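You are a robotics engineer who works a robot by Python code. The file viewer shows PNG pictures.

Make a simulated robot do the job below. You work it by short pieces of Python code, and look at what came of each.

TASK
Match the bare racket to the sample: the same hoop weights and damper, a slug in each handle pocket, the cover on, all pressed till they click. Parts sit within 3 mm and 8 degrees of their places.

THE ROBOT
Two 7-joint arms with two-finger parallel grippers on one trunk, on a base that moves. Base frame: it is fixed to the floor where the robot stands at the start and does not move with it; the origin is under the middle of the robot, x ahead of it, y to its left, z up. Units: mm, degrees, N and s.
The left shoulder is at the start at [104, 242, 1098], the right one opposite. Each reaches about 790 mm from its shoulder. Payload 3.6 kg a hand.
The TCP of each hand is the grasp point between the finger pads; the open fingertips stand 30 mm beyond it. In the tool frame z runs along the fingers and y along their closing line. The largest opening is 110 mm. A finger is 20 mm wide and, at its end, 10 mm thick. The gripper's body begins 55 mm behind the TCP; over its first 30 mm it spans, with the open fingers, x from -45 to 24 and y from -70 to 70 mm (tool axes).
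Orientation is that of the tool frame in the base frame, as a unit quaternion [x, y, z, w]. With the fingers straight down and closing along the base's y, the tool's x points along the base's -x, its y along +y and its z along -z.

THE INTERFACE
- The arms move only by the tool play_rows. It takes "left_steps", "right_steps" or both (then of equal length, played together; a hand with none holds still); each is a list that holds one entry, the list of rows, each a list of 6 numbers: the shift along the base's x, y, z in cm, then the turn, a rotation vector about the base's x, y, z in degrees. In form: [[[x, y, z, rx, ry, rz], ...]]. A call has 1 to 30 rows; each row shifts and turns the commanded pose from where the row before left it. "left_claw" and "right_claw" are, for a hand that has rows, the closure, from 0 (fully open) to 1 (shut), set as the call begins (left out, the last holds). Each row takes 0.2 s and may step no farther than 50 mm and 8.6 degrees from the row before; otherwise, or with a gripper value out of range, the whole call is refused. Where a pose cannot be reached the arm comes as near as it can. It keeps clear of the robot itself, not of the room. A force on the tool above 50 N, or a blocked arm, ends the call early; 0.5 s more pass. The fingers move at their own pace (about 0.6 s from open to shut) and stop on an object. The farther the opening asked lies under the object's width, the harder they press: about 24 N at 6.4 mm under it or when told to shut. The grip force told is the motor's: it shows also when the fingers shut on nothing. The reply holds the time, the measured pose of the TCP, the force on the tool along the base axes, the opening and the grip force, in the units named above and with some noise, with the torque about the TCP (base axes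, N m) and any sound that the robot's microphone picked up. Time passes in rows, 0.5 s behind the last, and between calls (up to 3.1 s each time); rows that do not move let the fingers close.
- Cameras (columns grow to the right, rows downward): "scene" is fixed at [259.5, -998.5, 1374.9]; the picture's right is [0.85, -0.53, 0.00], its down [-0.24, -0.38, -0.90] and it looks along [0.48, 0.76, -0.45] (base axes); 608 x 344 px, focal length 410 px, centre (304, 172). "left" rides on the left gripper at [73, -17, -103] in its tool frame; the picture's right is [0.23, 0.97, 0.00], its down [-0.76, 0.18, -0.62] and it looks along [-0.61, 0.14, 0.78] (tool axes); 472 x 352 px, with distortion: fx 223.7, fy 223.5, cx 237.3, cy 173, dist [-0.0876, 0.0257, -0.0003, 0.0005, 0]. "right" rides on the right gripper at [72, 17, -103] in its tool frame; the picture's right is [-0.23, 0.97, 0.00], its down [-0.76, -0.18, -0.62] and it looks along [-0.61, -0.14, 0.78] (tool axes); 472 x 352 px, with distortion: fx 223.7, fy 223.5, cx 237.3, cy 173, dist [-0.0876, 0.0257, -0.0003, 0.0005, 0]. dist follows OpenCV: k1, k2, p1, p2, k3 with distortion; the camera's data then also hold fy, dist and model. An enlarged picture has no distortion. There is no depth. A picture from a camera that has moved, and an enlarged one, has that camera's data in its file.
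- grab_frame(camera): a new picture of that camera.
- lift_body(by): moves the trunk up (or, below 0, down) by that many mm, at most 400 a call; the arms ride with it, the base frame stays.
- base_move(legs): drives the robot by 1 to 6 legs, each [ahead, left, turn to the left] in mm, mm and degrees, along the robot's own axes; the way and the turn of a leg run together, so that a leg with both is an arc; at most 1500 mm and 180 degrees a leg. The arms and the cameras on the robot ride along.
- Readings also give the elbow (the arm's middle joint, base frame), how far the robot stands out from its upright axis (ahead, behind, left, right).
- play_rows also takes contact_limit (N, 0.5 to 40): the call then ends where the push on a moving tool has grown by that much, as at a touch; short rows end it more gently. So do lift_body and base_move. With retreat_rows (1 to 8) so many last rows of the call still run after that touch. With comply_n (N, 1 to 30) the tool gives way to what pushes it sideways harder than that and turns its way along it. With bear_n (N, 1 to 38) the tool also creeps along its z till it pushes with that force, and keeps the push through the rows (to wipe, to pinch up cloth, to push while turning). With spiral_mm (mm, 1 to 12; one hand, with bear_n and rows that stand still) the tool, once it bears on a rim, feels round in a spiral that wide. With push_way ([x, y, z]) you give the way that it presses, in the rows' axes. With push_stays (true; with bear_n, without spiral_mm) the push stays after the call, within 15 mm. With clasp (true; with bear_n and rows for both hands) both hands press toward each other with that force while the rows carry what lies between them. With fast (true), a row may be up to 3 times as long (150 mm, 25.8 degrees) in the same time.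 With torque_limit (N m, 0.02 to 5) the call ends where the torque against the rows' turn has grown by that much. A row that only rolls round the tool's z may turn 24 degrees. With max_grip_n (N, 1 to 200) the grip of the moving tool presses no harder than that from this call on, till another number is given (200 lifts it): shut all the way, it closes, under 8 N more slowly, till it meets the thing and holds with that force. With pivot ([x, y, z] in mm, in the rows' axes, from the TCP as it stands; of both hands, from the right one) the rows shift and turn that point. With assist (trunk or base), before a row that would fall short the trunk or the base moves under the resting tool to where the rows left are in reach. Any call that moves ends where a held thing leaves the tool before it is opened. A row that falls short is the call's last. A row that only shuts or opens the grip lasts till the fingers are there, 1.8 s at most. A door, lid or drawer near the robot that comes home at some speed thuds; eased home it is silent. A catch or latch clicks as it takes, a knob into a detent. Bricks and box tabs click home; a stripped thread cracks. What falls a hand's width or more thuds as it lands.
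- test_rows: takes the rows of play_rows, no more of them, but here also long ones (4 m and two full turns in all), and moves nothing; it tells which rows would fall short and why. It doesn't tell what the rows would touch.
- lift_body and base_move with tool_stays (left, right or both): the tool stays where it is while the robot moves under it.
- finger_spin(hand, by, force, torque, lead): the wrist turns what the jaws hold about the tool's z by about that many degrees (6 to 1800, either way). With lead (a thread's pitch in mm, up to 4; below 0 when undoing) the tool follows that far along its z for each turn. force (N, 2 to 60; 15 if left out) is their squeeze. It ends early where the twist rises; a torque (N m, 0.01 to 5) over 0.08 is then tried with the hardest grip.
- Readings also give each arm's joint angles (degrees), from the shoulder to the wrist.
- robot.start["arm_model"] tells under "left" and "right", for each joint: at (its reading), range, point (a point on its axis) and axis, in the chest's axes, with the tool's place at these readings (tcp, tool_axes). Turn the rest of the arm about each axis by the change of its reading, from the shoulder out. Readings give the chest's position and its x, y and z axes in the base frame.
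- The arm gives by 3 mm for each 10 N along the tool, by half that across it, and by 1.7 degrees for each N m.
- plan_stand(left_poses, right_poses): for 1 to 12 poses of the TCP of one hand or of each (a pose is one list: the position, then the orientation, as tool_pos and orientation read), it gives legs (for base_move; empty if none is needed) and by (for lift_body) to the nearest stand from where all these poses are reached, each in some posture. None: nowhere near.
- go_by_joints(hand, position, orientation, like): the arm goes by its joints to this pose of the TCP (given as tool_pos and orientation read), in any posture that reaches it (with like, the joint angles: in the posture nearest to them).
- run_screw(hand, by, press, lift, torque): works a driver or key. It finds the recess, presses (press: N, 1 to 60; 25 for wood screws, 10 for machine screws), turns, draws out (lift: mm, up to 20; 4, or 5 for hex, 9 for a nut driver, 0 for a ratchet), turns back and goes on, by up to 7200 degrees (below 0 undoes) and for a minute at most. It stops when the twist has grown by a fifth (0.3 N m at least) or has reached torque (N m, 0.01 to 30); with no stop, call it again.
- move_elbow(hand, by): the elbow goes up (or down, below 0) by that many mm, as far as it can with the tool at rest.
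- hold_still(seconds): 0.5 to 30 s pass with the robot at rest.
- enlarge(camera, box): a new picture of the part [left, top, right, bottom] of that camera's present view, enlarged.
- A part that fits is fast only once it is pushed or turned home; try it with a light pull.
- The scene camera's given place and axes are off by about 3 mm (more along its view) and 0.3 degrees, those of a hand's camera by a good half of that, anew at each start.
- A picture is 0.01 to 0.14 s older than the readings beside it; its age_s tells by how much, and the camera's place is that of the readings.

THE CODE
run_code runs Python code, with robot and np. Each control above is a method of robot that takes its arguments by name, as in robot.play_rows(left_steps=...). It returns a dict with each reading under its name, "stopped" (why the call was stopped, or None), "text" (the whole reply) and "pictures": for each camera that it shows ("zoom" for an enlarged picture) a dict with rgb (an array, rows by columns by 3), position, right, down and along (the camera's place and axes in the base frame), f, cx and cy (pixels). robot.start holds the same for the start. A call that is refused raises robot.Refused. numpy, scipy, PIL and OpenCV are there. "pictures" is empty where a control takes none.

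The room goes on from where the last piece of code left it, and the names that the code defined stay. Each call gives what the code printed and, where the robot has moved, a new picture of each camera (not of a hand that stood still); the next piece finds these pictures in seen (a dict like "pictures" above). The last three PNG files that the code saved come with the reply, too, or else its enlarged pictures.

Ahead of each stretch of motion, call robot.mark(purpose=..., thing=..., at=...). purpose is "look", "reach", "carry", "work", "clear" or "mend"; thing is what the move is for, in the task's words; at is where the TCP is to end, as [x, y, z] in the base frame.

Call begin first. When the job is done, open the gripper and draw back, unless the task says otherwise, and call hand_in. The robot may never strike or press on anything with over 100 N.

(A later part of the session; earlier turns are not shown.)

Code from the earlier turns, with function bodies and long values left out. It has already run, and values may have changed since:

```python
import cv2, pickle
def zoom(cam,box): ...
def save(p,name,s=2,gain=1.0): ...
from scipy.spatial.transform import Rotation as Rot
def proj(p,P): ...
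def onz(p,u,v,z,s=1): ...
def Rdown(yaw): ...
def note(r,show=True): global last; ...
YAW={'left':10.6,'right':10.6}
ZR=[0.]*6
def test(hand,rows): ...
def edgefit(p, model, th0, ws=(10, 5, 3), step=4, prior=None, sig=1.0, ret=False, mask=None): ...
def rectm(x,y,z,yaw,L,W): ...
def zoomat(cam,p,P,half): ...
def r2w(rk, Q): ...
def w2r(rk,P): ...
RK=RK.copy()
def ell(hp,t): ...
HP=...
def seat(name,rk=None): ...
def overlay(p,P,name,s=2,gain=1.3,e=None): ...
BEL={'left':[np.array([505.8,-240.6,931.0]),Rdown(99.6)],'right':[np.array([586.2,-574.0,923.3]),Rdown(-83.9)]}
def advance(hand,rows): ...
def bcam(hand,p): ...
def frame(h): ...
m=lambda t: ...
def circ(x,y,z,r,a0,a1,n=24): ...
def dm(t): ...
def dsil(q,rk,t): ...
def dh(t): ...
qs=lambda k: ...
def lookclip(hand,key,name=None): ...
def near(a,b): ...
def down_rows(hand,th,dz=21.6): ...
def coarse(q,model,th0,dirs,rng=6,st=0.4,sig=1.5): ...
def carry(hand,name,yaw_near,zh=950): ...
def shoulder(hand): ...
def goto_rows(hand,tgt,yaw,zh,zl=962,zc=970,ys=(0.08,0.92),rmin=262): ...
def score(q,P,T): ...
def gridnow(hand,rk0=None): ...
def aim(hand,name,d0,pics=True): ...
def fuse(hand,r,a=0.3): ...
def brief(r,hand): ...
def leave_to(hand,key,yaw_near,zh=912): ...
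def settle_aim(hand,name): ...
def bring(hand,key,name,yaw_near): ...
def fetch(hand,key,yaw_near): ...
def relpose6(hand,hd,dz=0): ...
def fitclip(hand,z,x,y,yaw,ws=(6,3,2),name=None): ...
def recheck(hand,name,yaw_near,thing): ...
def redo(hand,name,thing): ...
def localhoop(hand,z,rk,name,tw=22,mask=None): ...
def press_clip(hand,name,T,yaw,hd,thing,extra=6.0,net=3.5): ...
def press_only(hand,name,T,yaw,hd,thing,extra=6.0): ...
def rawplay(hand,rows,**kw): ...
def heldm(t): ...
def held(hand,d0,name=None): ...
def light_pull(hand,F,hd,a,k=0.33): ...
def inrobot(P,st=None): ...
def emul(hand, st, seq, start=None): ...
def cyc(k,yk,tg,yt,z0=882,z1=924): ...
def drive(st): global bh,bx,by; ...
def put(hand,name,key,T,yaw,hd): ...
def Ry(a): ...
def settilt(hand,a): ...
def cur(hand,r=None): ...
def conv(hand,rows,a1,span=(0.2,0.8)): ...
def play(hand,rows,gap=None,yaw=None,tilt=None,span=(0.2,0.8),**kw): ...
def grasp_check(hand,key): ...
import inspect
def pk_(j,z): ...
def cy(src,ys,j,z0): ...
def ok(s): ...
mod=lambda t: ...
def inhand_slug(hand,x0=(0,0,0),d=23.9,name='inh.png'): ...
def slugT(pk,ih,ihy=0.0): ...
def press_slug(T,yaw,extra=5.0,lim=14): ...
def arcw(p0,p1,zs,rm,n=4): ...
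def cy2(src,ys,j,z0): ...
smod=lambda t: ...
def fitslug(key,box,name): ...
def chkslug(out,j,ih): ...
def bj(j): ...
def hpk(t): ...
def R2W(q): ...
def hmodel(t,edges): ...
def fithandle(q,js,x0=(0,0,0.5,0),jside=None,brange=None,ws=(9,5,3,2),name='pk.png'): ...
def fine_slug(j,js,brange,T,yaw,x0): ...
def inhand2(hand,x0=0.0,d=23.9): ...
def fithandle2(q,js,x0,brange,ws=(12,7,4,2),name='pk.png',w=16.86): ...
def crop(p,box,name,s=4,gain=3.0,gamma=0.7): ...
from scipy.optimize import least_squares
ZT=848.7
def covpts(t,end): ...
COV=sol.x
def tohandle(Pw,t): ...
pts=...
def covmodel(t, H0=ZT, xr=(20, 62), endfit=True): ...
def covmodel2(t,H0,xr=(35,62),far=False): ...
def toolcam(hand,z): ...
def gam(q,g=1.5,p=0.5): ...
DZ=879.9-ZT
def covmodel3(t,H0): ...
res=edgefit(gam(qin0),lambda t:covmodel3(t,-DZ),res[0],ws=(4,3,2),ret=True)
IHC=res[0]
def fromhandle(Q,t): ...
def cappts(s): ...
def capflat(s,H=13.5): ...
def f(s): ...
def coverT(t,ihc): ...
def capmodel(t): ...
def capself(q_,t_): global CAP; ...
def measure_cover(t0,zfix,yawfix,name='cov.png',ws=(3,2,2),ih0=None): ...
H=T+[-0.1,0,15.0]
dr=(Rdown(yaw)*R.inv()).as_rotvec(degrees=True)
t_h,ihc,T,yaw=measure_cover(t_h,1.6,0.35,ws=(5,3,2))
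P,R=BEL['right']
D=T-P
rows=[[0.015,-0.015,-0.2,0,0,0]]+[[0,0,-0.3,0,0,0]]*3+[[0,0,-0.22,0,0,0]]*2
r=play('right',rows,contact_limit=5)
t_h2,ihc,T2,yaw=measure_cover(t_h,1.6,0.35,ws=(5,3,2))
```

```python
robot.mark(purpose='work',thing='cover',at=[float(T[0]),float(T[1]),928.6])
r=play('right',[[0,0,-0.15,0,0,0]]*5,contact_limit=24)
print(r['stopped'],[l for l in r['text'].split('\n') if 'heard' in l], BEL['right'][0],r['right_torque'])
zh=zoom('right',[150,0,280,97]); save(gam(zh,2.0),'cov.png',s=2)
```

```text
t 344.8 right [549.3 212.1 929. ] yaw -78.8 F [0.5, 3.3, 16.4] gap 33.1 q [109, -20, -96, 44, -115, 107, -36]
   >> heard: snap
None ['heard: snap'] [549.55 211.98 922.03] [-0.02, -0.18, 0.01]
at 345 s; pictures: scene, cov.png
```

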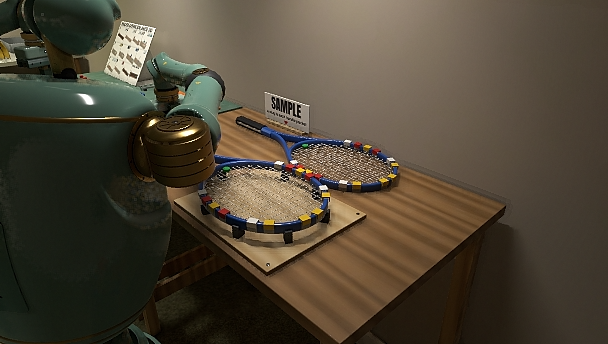

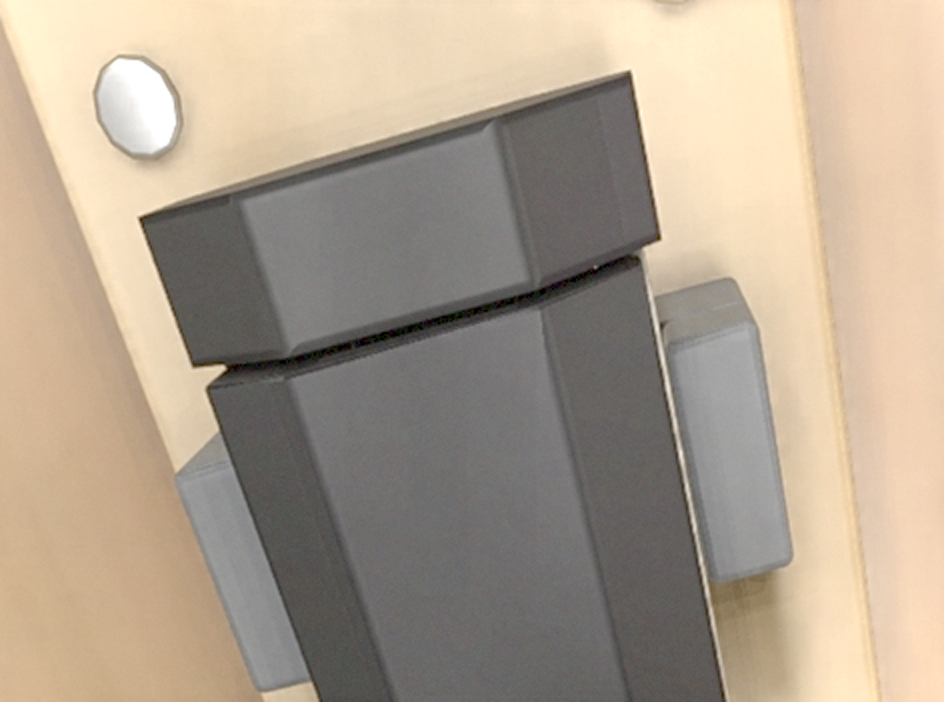

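```python
robot.mark(purpose='work',thing='cover',at=[float(T[0]),float(T[1]),930.0])
r=rawplay('right',[[0,0,0.4,0,0,0],[0,0,0.28,0,0,0],ZR,ZR,ZR])
Fz=r['right_mean force'][2]
dz=float(np.clip((Fz+1.6)/2.4,0.3,1.8)); print(dz)
r=rawplay('right',[[0,0,dz/10,0,0,0],ZR,ZR,ZR])
zh=zoom('right',[150,0,280,97]); save(gam(zh,2.0),'cov.png',s=2)
```

```text
z 928.8 mean [0.15, 0.43, 0.14] T [0.08, -0.31, 0.03] []
0.7250000000000001
   z 929.6 mean [-0.2, -0.15, -1.2] T [0.05, -0.31, -0.22] []
at 347 s; pictures: scene, cov.png
```

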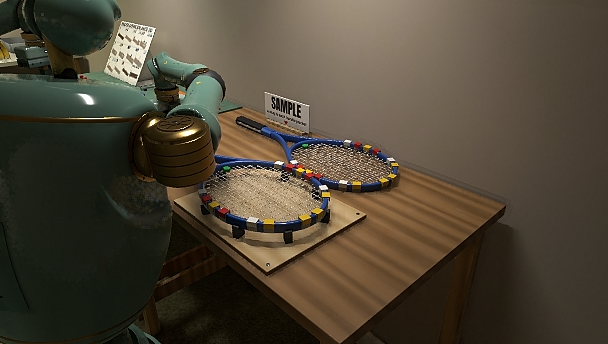

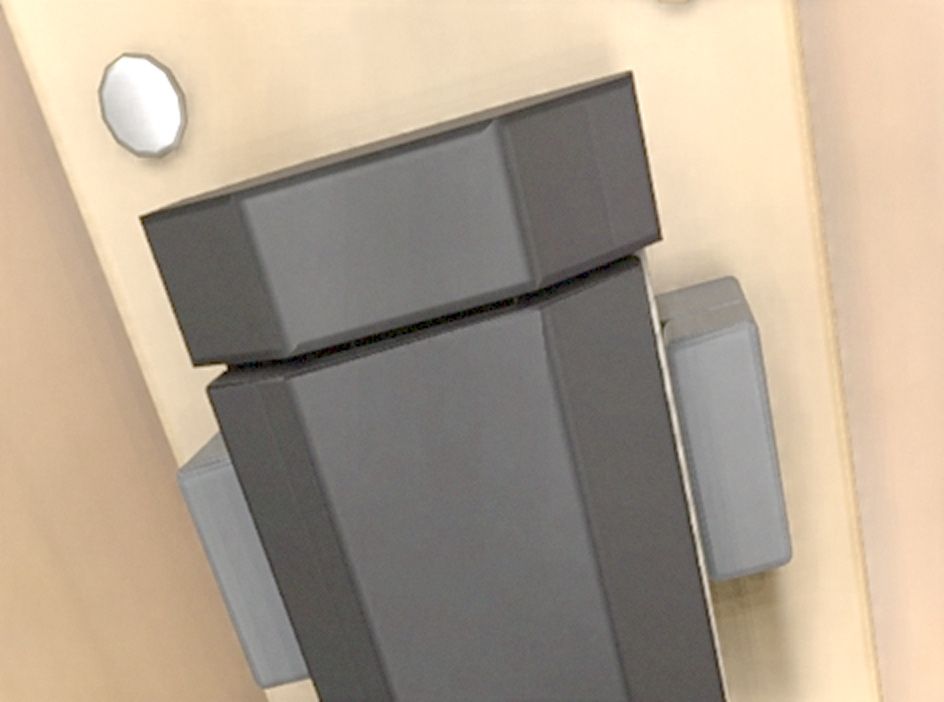

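```python
P=BEL['right'][0]
E_=np.array([P[0]-25,P[1]-8,1040.])
robot.mark(purpose='clear',thing='cover',at=[float(v) for v in E_])
rows=[ZR]*2+[[0,0,0.8,0,0,0],[0,0,1.8,0,0,0],[-0.4,-0.15,2.6,0,0,0],[-0.9,-0.3,2.8,0,0,0],[-0.8,-0.25,2.0,0,0,0],[-0.4,-0.1,1.0,0,0,0]]
print(test('right',rows))
r=robot.play_rows(right_steps=[rows],left_steps=[[ZR]*len(rows)],right_claw=0.3,left_claw=0.3)
note(r,False); advance('right',rows); brief(r,'right'); fuse('right',r,0.3)
print(r['stopped'],[l for l in r['text'].split('\n') if 'heard' in l])
zh=zoom('right',[130,0,370,200]); save(gam(zh,1.6,0.7),'fin1.png',s=3)
zs=zoom('scene',[180,100,420,270]); save(zs,'fin2.png',s=2,gain=1.4)
```

```text
every row is in reach
t 349.5 right [ 522.8  205.6 1041.4] yaw -78.7 F [0.7, 0.4, 0.2] gap 76.8 q [123, -21, -94, 42, -110, 119, -41]
   reading-belief [-1.33  1.96  1.07] [0.09 0.07 0.17]
None []
at 349 s; pictures: scene, right, left, fin1.png, fin2.png
```

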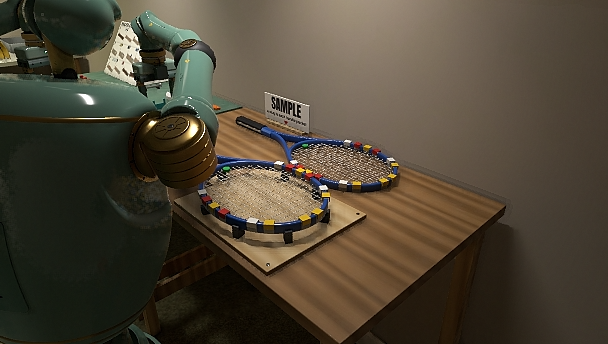

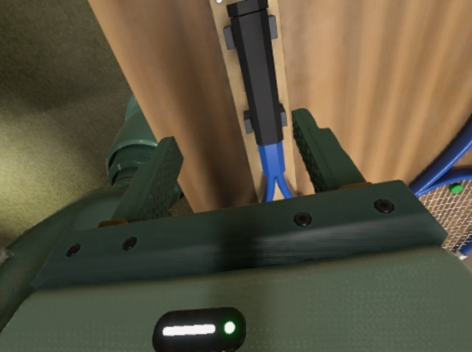

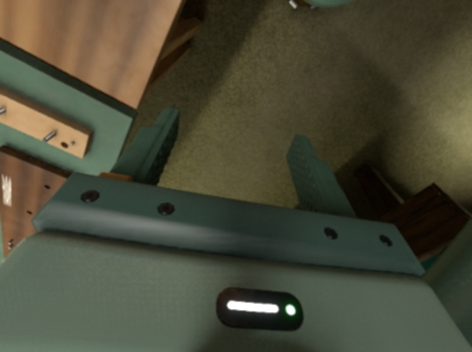

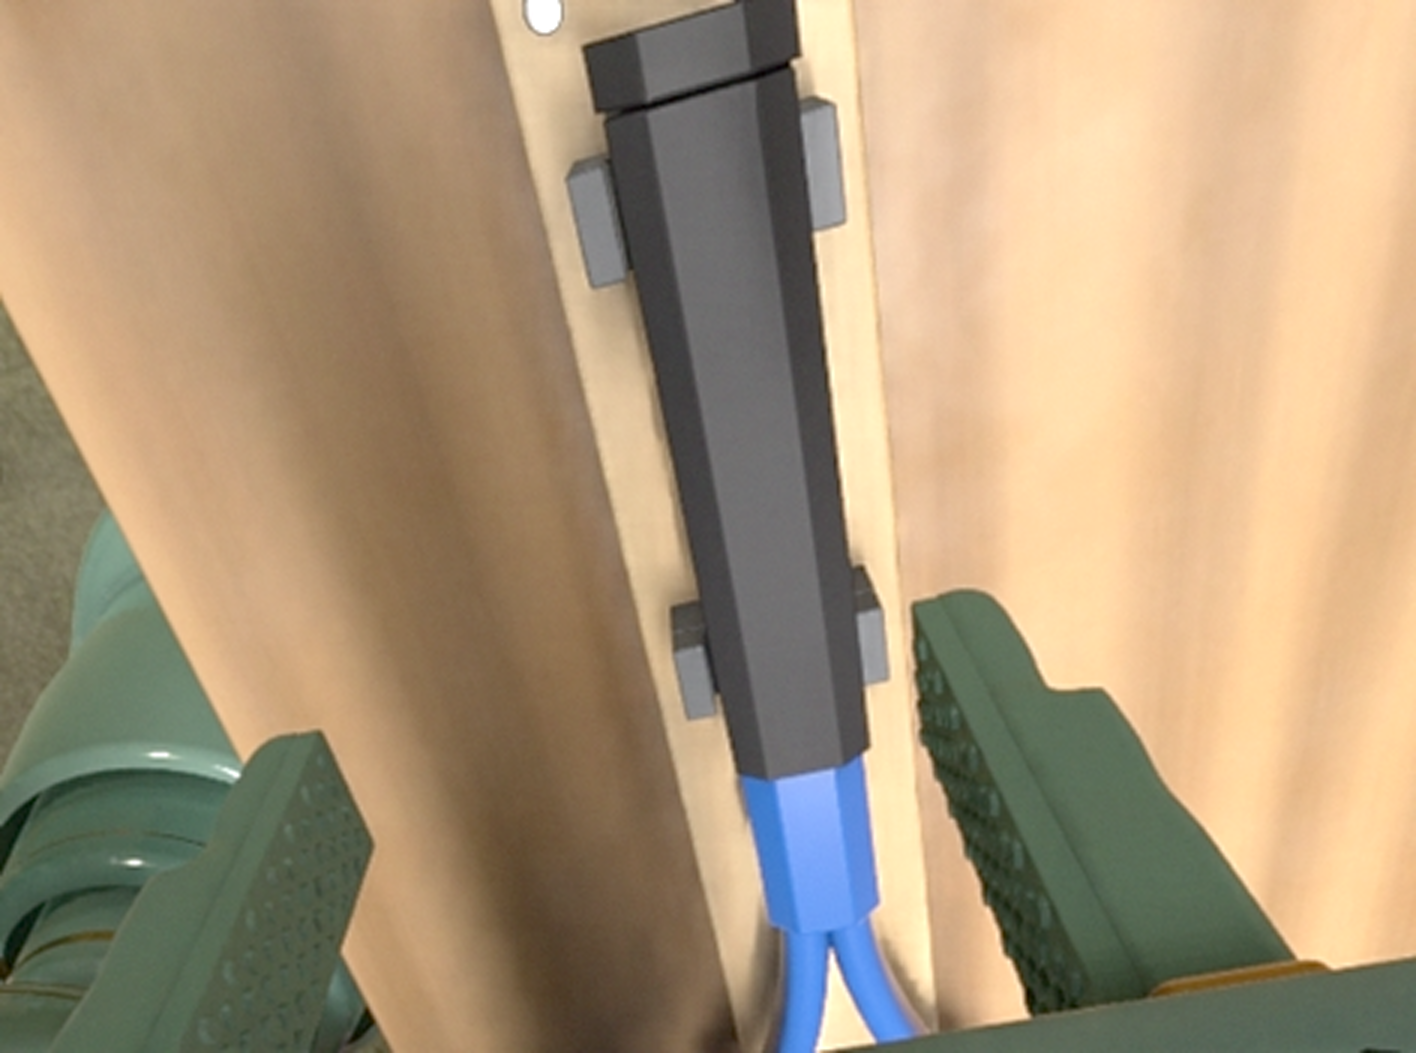

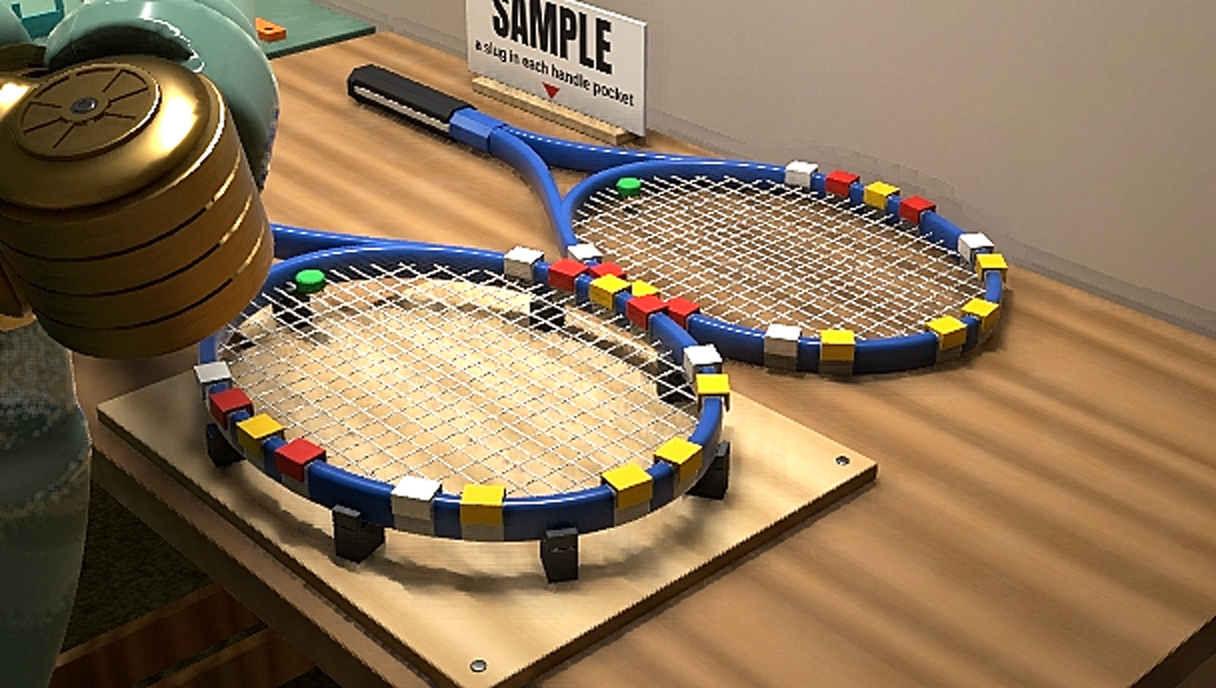

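```python
zs=zoom('scene',[192,150,340,242])
names=[s+str(i) for s in 'nf' for i in range(1,8)]
print(seat('n1'))
im=zs['rgb'].astype(float)
pts=[]
for n in names:
    s_=seat(n); c=np.array(s_[0] if isinstance(s_,tuple) else s_[:3],float); y=s_[1] if isinstance(s_,tuple) else s_[3]
    pts.append((c,y))
def m(t):
    o=[rectm(c[0]+t[0],c[1]+t[1],c[2]+t[2],y,18,19.5) for c,y in pts]
    return np.vstack([a for a,b in o]),np.vstack([b for a,b in o])
res=edgefit(zs,lambda t:m([t[0],t[1],-2.2]),np.array([-0.5,4.2]),ws=(8,5,3),ret=True); print(res[0],res[1]['med'])
overlay(zs,m([res[0][0],res[0][1],-2.2])[0][::2],'fin3.png',s=2,gain=1.2)
```

```text
Traceback (most recent call last):
  File "code151", line 4, in <module>
    print(seat('n1'))
          ~~~~^^^^^^
  File "code31", line 5, in seat
    C,T,N=ell(HP,np.array([t])); P=r2w(rk,C+[0,0,HP[6]+HP[4]])[0]
                                          ~^~~~~~~~~~~~~~~~~~
ValueError: operands could not be broadcast together with shapes (1,6) (3,)
at 349 s; pictures: 1343_zoom.png
```

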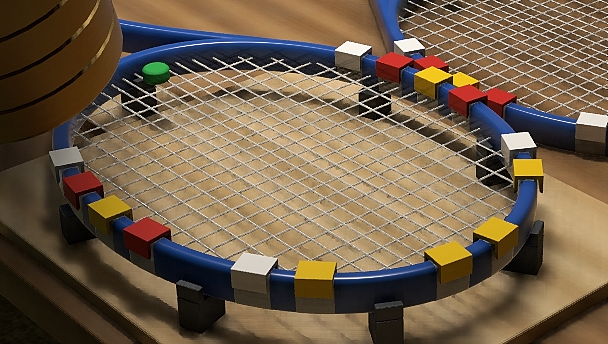

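```python
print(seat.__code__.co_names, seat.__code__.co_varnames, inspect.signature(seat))
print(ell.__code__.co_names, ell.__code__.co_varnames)
print(HP)
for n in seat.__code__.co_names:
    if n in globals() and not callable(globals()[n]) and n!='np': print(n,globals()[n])
```

```text
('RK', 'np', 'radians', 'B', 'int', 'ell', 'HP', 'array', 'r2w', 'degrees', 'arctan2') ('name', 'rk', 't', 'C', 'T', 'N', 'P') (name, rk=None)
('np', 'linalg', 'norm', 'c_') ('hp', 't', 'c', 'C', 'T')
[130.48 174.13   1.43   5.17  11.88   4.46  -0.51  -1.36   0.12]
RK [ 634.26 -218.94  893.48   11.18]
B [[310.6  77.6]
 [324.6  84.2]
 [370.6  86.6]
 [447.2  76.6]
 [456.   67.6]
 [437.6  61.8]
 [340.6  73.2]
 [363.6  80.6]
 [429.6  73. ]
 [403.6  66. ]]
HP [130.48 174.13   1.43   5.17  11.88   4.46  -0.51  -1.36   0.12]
at 349 s; pictures: none, as the robot has not moved
```

```python
z0=zoom('scene',[180,100,420,270])
pb={'n1':(212,372),'n2':(230,398),'n3':(260,426),'n4':(299,453),'n5':(416,489),'n6':(483,494),'n7':(627,477),'f7':(678,449),'f6':(712,383),'f5':(702,353),'f4':(645,304),'f3':(608,284),'f2':(567,268),'f1':(523,256),'d':(311,277)}
ps={'n1':(584,250),'n5':(783,332),'n6':(837,337),'n7':(946,325),'f7':(982,305),'f6':(991,261),'f5':(975,240),'f4':(916,203),'f3':(881,189),'f2':(842,178),'f1':(801,167),'d':(628,183)}
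def topc(uv_,z):
    Pw=np.array(onz(z0,uv_[0]/2,uv_[1]/2,z)); zz=zoomat('scene',frame('scene') if False else seen['scene'],Pw,16)
    im=cv2.GaussianBlur(zz['rgb'],(0,0),2.0); c=proj(zz,Pw[None])[0].round().astype(int)
    ref=im[c[1],c[0]].astype(float); mk=(np.linalg.norm(im.astype(float)-ref,axis=2)<0.17*np.linalg.norm(ref)).astype(np.uint8)
    n,lab=cv2.connectedComponents(mk); ys,xs=np.nonzero(lab==lab[c[1],c[0]])
    return np.array(onz(zz,xs.mean(),ys.mean(),z)),len(xs)
Zb=908.4
Qb={k:topc(v,Zb-(6 if k=='d' else 0)) for k,v in pb.items()}
best=None
for zsmp in (874,878,882):
    Qs={k:topc(v,zsmp-(6 if k=='d' else 0)) for k,v in ps.items()}
    ks=list(ps); X=np.array([Qs[k][0][:2] for k in ks]); Y=np.array([Qb[k][0][:2] for k in ks])
    def f(t): return (Rot.from_euler('z',t[2],degrees=True).apply(np.c_[X-X.mean(0),np.zeros(len(X))])[:,:2]+t[:2]-Y).ravel()
    s_=least_squares(f,np.r_[Y.mean(0),0],loss='soft_l1'); e=np.linalg.norm(s_.fun.reshape(-1,2),axis=1)
    print(zsmp,{k:round(float(v),1) for k,v in zip(ks,e)})
print({k:np.round(np.array(w2r(RK,v[0]+[0.5,-4,0])).reshape(-1)[:2],0).tolist() for k,v in Qb.items()})
save(z0,'fin2.png',s=1)
```

```text
874 {'n1': 0.6, 'n5': 1.7, 'n6': 1.8, 'n7': 1.7, 'f7': 1.7, 'f6': 1.0, 'f5': 0.4, 'f4': 9.9, 'f3': 0.8, 'f2': 1.1, 'f1': 1.6, 'd': 2.2}
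878 {'n1': 1.9, 'n5': 1.4, 'n6': 1.1, 'n7': 0.6, 'f7': 0.8, 'f6': 0.9, 'f5': 0.7, 'f4': 10.2, 'f3': 0.5, 'f2': 0.3, 'f1': 0.5, 'd': 2.1}
882 {'n1': 3.6, 'n5': 2.4, 'n6': 1.8, 'n7': 0.6, 'f7': 0.6, 'f6': 1.3, 'f5': 1.2, 'f4': 10.3, 'f3': 1.0, 'f2': 0.8, 'f1': 0.6, 'd': 3.0}
{'n1': [-117.0, 73.0], 'n2': [-126.0, 38.0], 'n3': [-130.0, 2.0], 'n4': [-128.0, -34.0], 'n5': [-105.0, -105.0], 'n6': [-85.0, -134.0], 'n7': [-20.0, -171.0], 'f7': [17.0, -172.0], 'f6': [82.0, -135.0], 'f5': [102.0, -107.0], 'f4': [131.0, -45.0], 'f3': [128.0, -1.0], 'f2': [124.0, 36.0], 'f1': [116.0, 70.0], 'd': [2.0, 151.0]}
at 349 s; pictures: fin2.png
```

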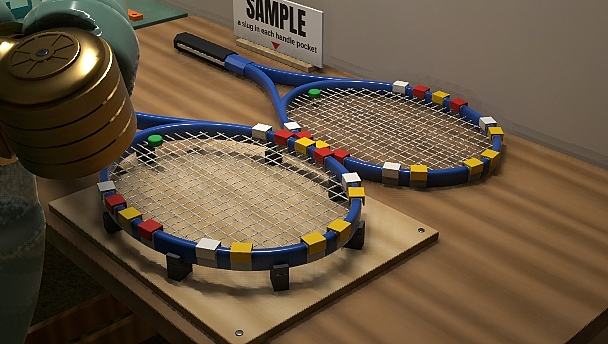

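```python
zz=zoom('scene',[285,146,325,176])
Pp=np.array(r2w(RK,[[127,-36.5,0]])).reshape(-1)+[-0.5,4,0]; Pp[2]=Zb
overlay(zz,np.vstack([Pp[None],rectm(Pp[0],Pp[1],Zb,RK[3]+90-9,18,20)[0][::2]]),'f4.png',s=2,gain=1.5)
```

```text
at 349 s; pictures: f4.png
```

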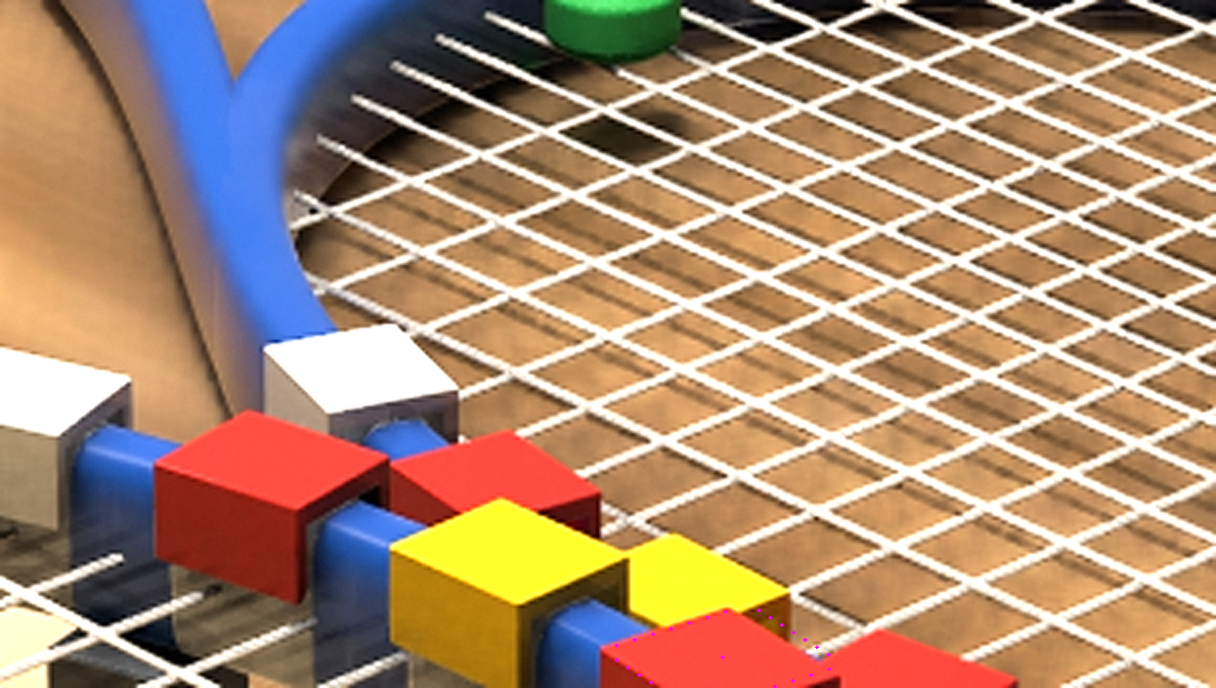

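```python
zz=zoom('scene',[293,165,325,183])
im=cv2.GaussianBlur(zz['rgb'],(0,0),1.5); c=proj(zz,Pp[None])[0].round().astype(int)
ref=im[c[1],c[0]].astype(float); mk=(np.linalg.norm(im.astype(float)-ref,axis=2)<0.17*np.linalg.norm(ref)).astype(np.uint8)
mk=cv2.erode(mk,np.ones((13,13),np.uint8)); n,lab=cv2.connectedComponents(mk); ys,xs=np.nonzero(lab==lab[c[1],c[0]])
Pm=np.array(onz(zz,xs.mean(),ys.mean(),Zb)); print(np.array(w2r(RK,Pm+[0.5,-4,0])).reshape(-1))
Qb['f4']=(Pm,0)
Qs={k:topc(v,877-(6 if k=='d' else 0)) for k,v in ps.items()}
ks=list(ps); X=np.array([Qs[k][0][:2] for k in ks]); Y=np.array([Qb[k][0][:2] for k in ks])
s_=least_squares(f,np.r_[Y.mean(0),0],loss='soft_l1'); e=np.linalg.norm(s_.fun.reshape(-1,2),axis=1)
print({k:round(float(v),1) for k,v in zip(ks,e)})
overlay(zz,Pm[None],'f4.png',s=2,gain=1.3)
```

```text
[125.99 -36.83  14.92]
{'n1': 1.4, 'n5': 1.3, 'n6': 1.1, 'n7': 0.8, 'f7': 0.9, 'f6': 0.9, 'f5': 0.6, 'f4': 0.7, 'f3': 0.7, 'f2': 0.7, 'f1': 0.9, 'd': 1.9}
at 349 s; pictures: f4.png
```

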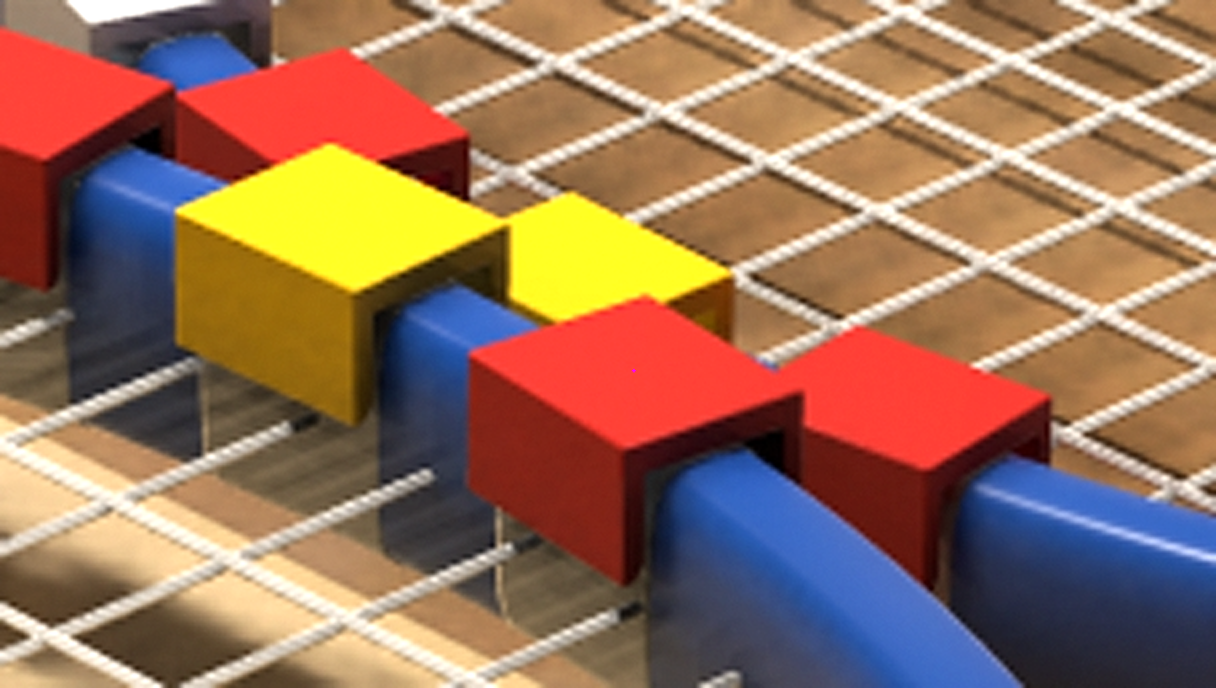

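Request:
hand_in()

```text
Handed in.
```

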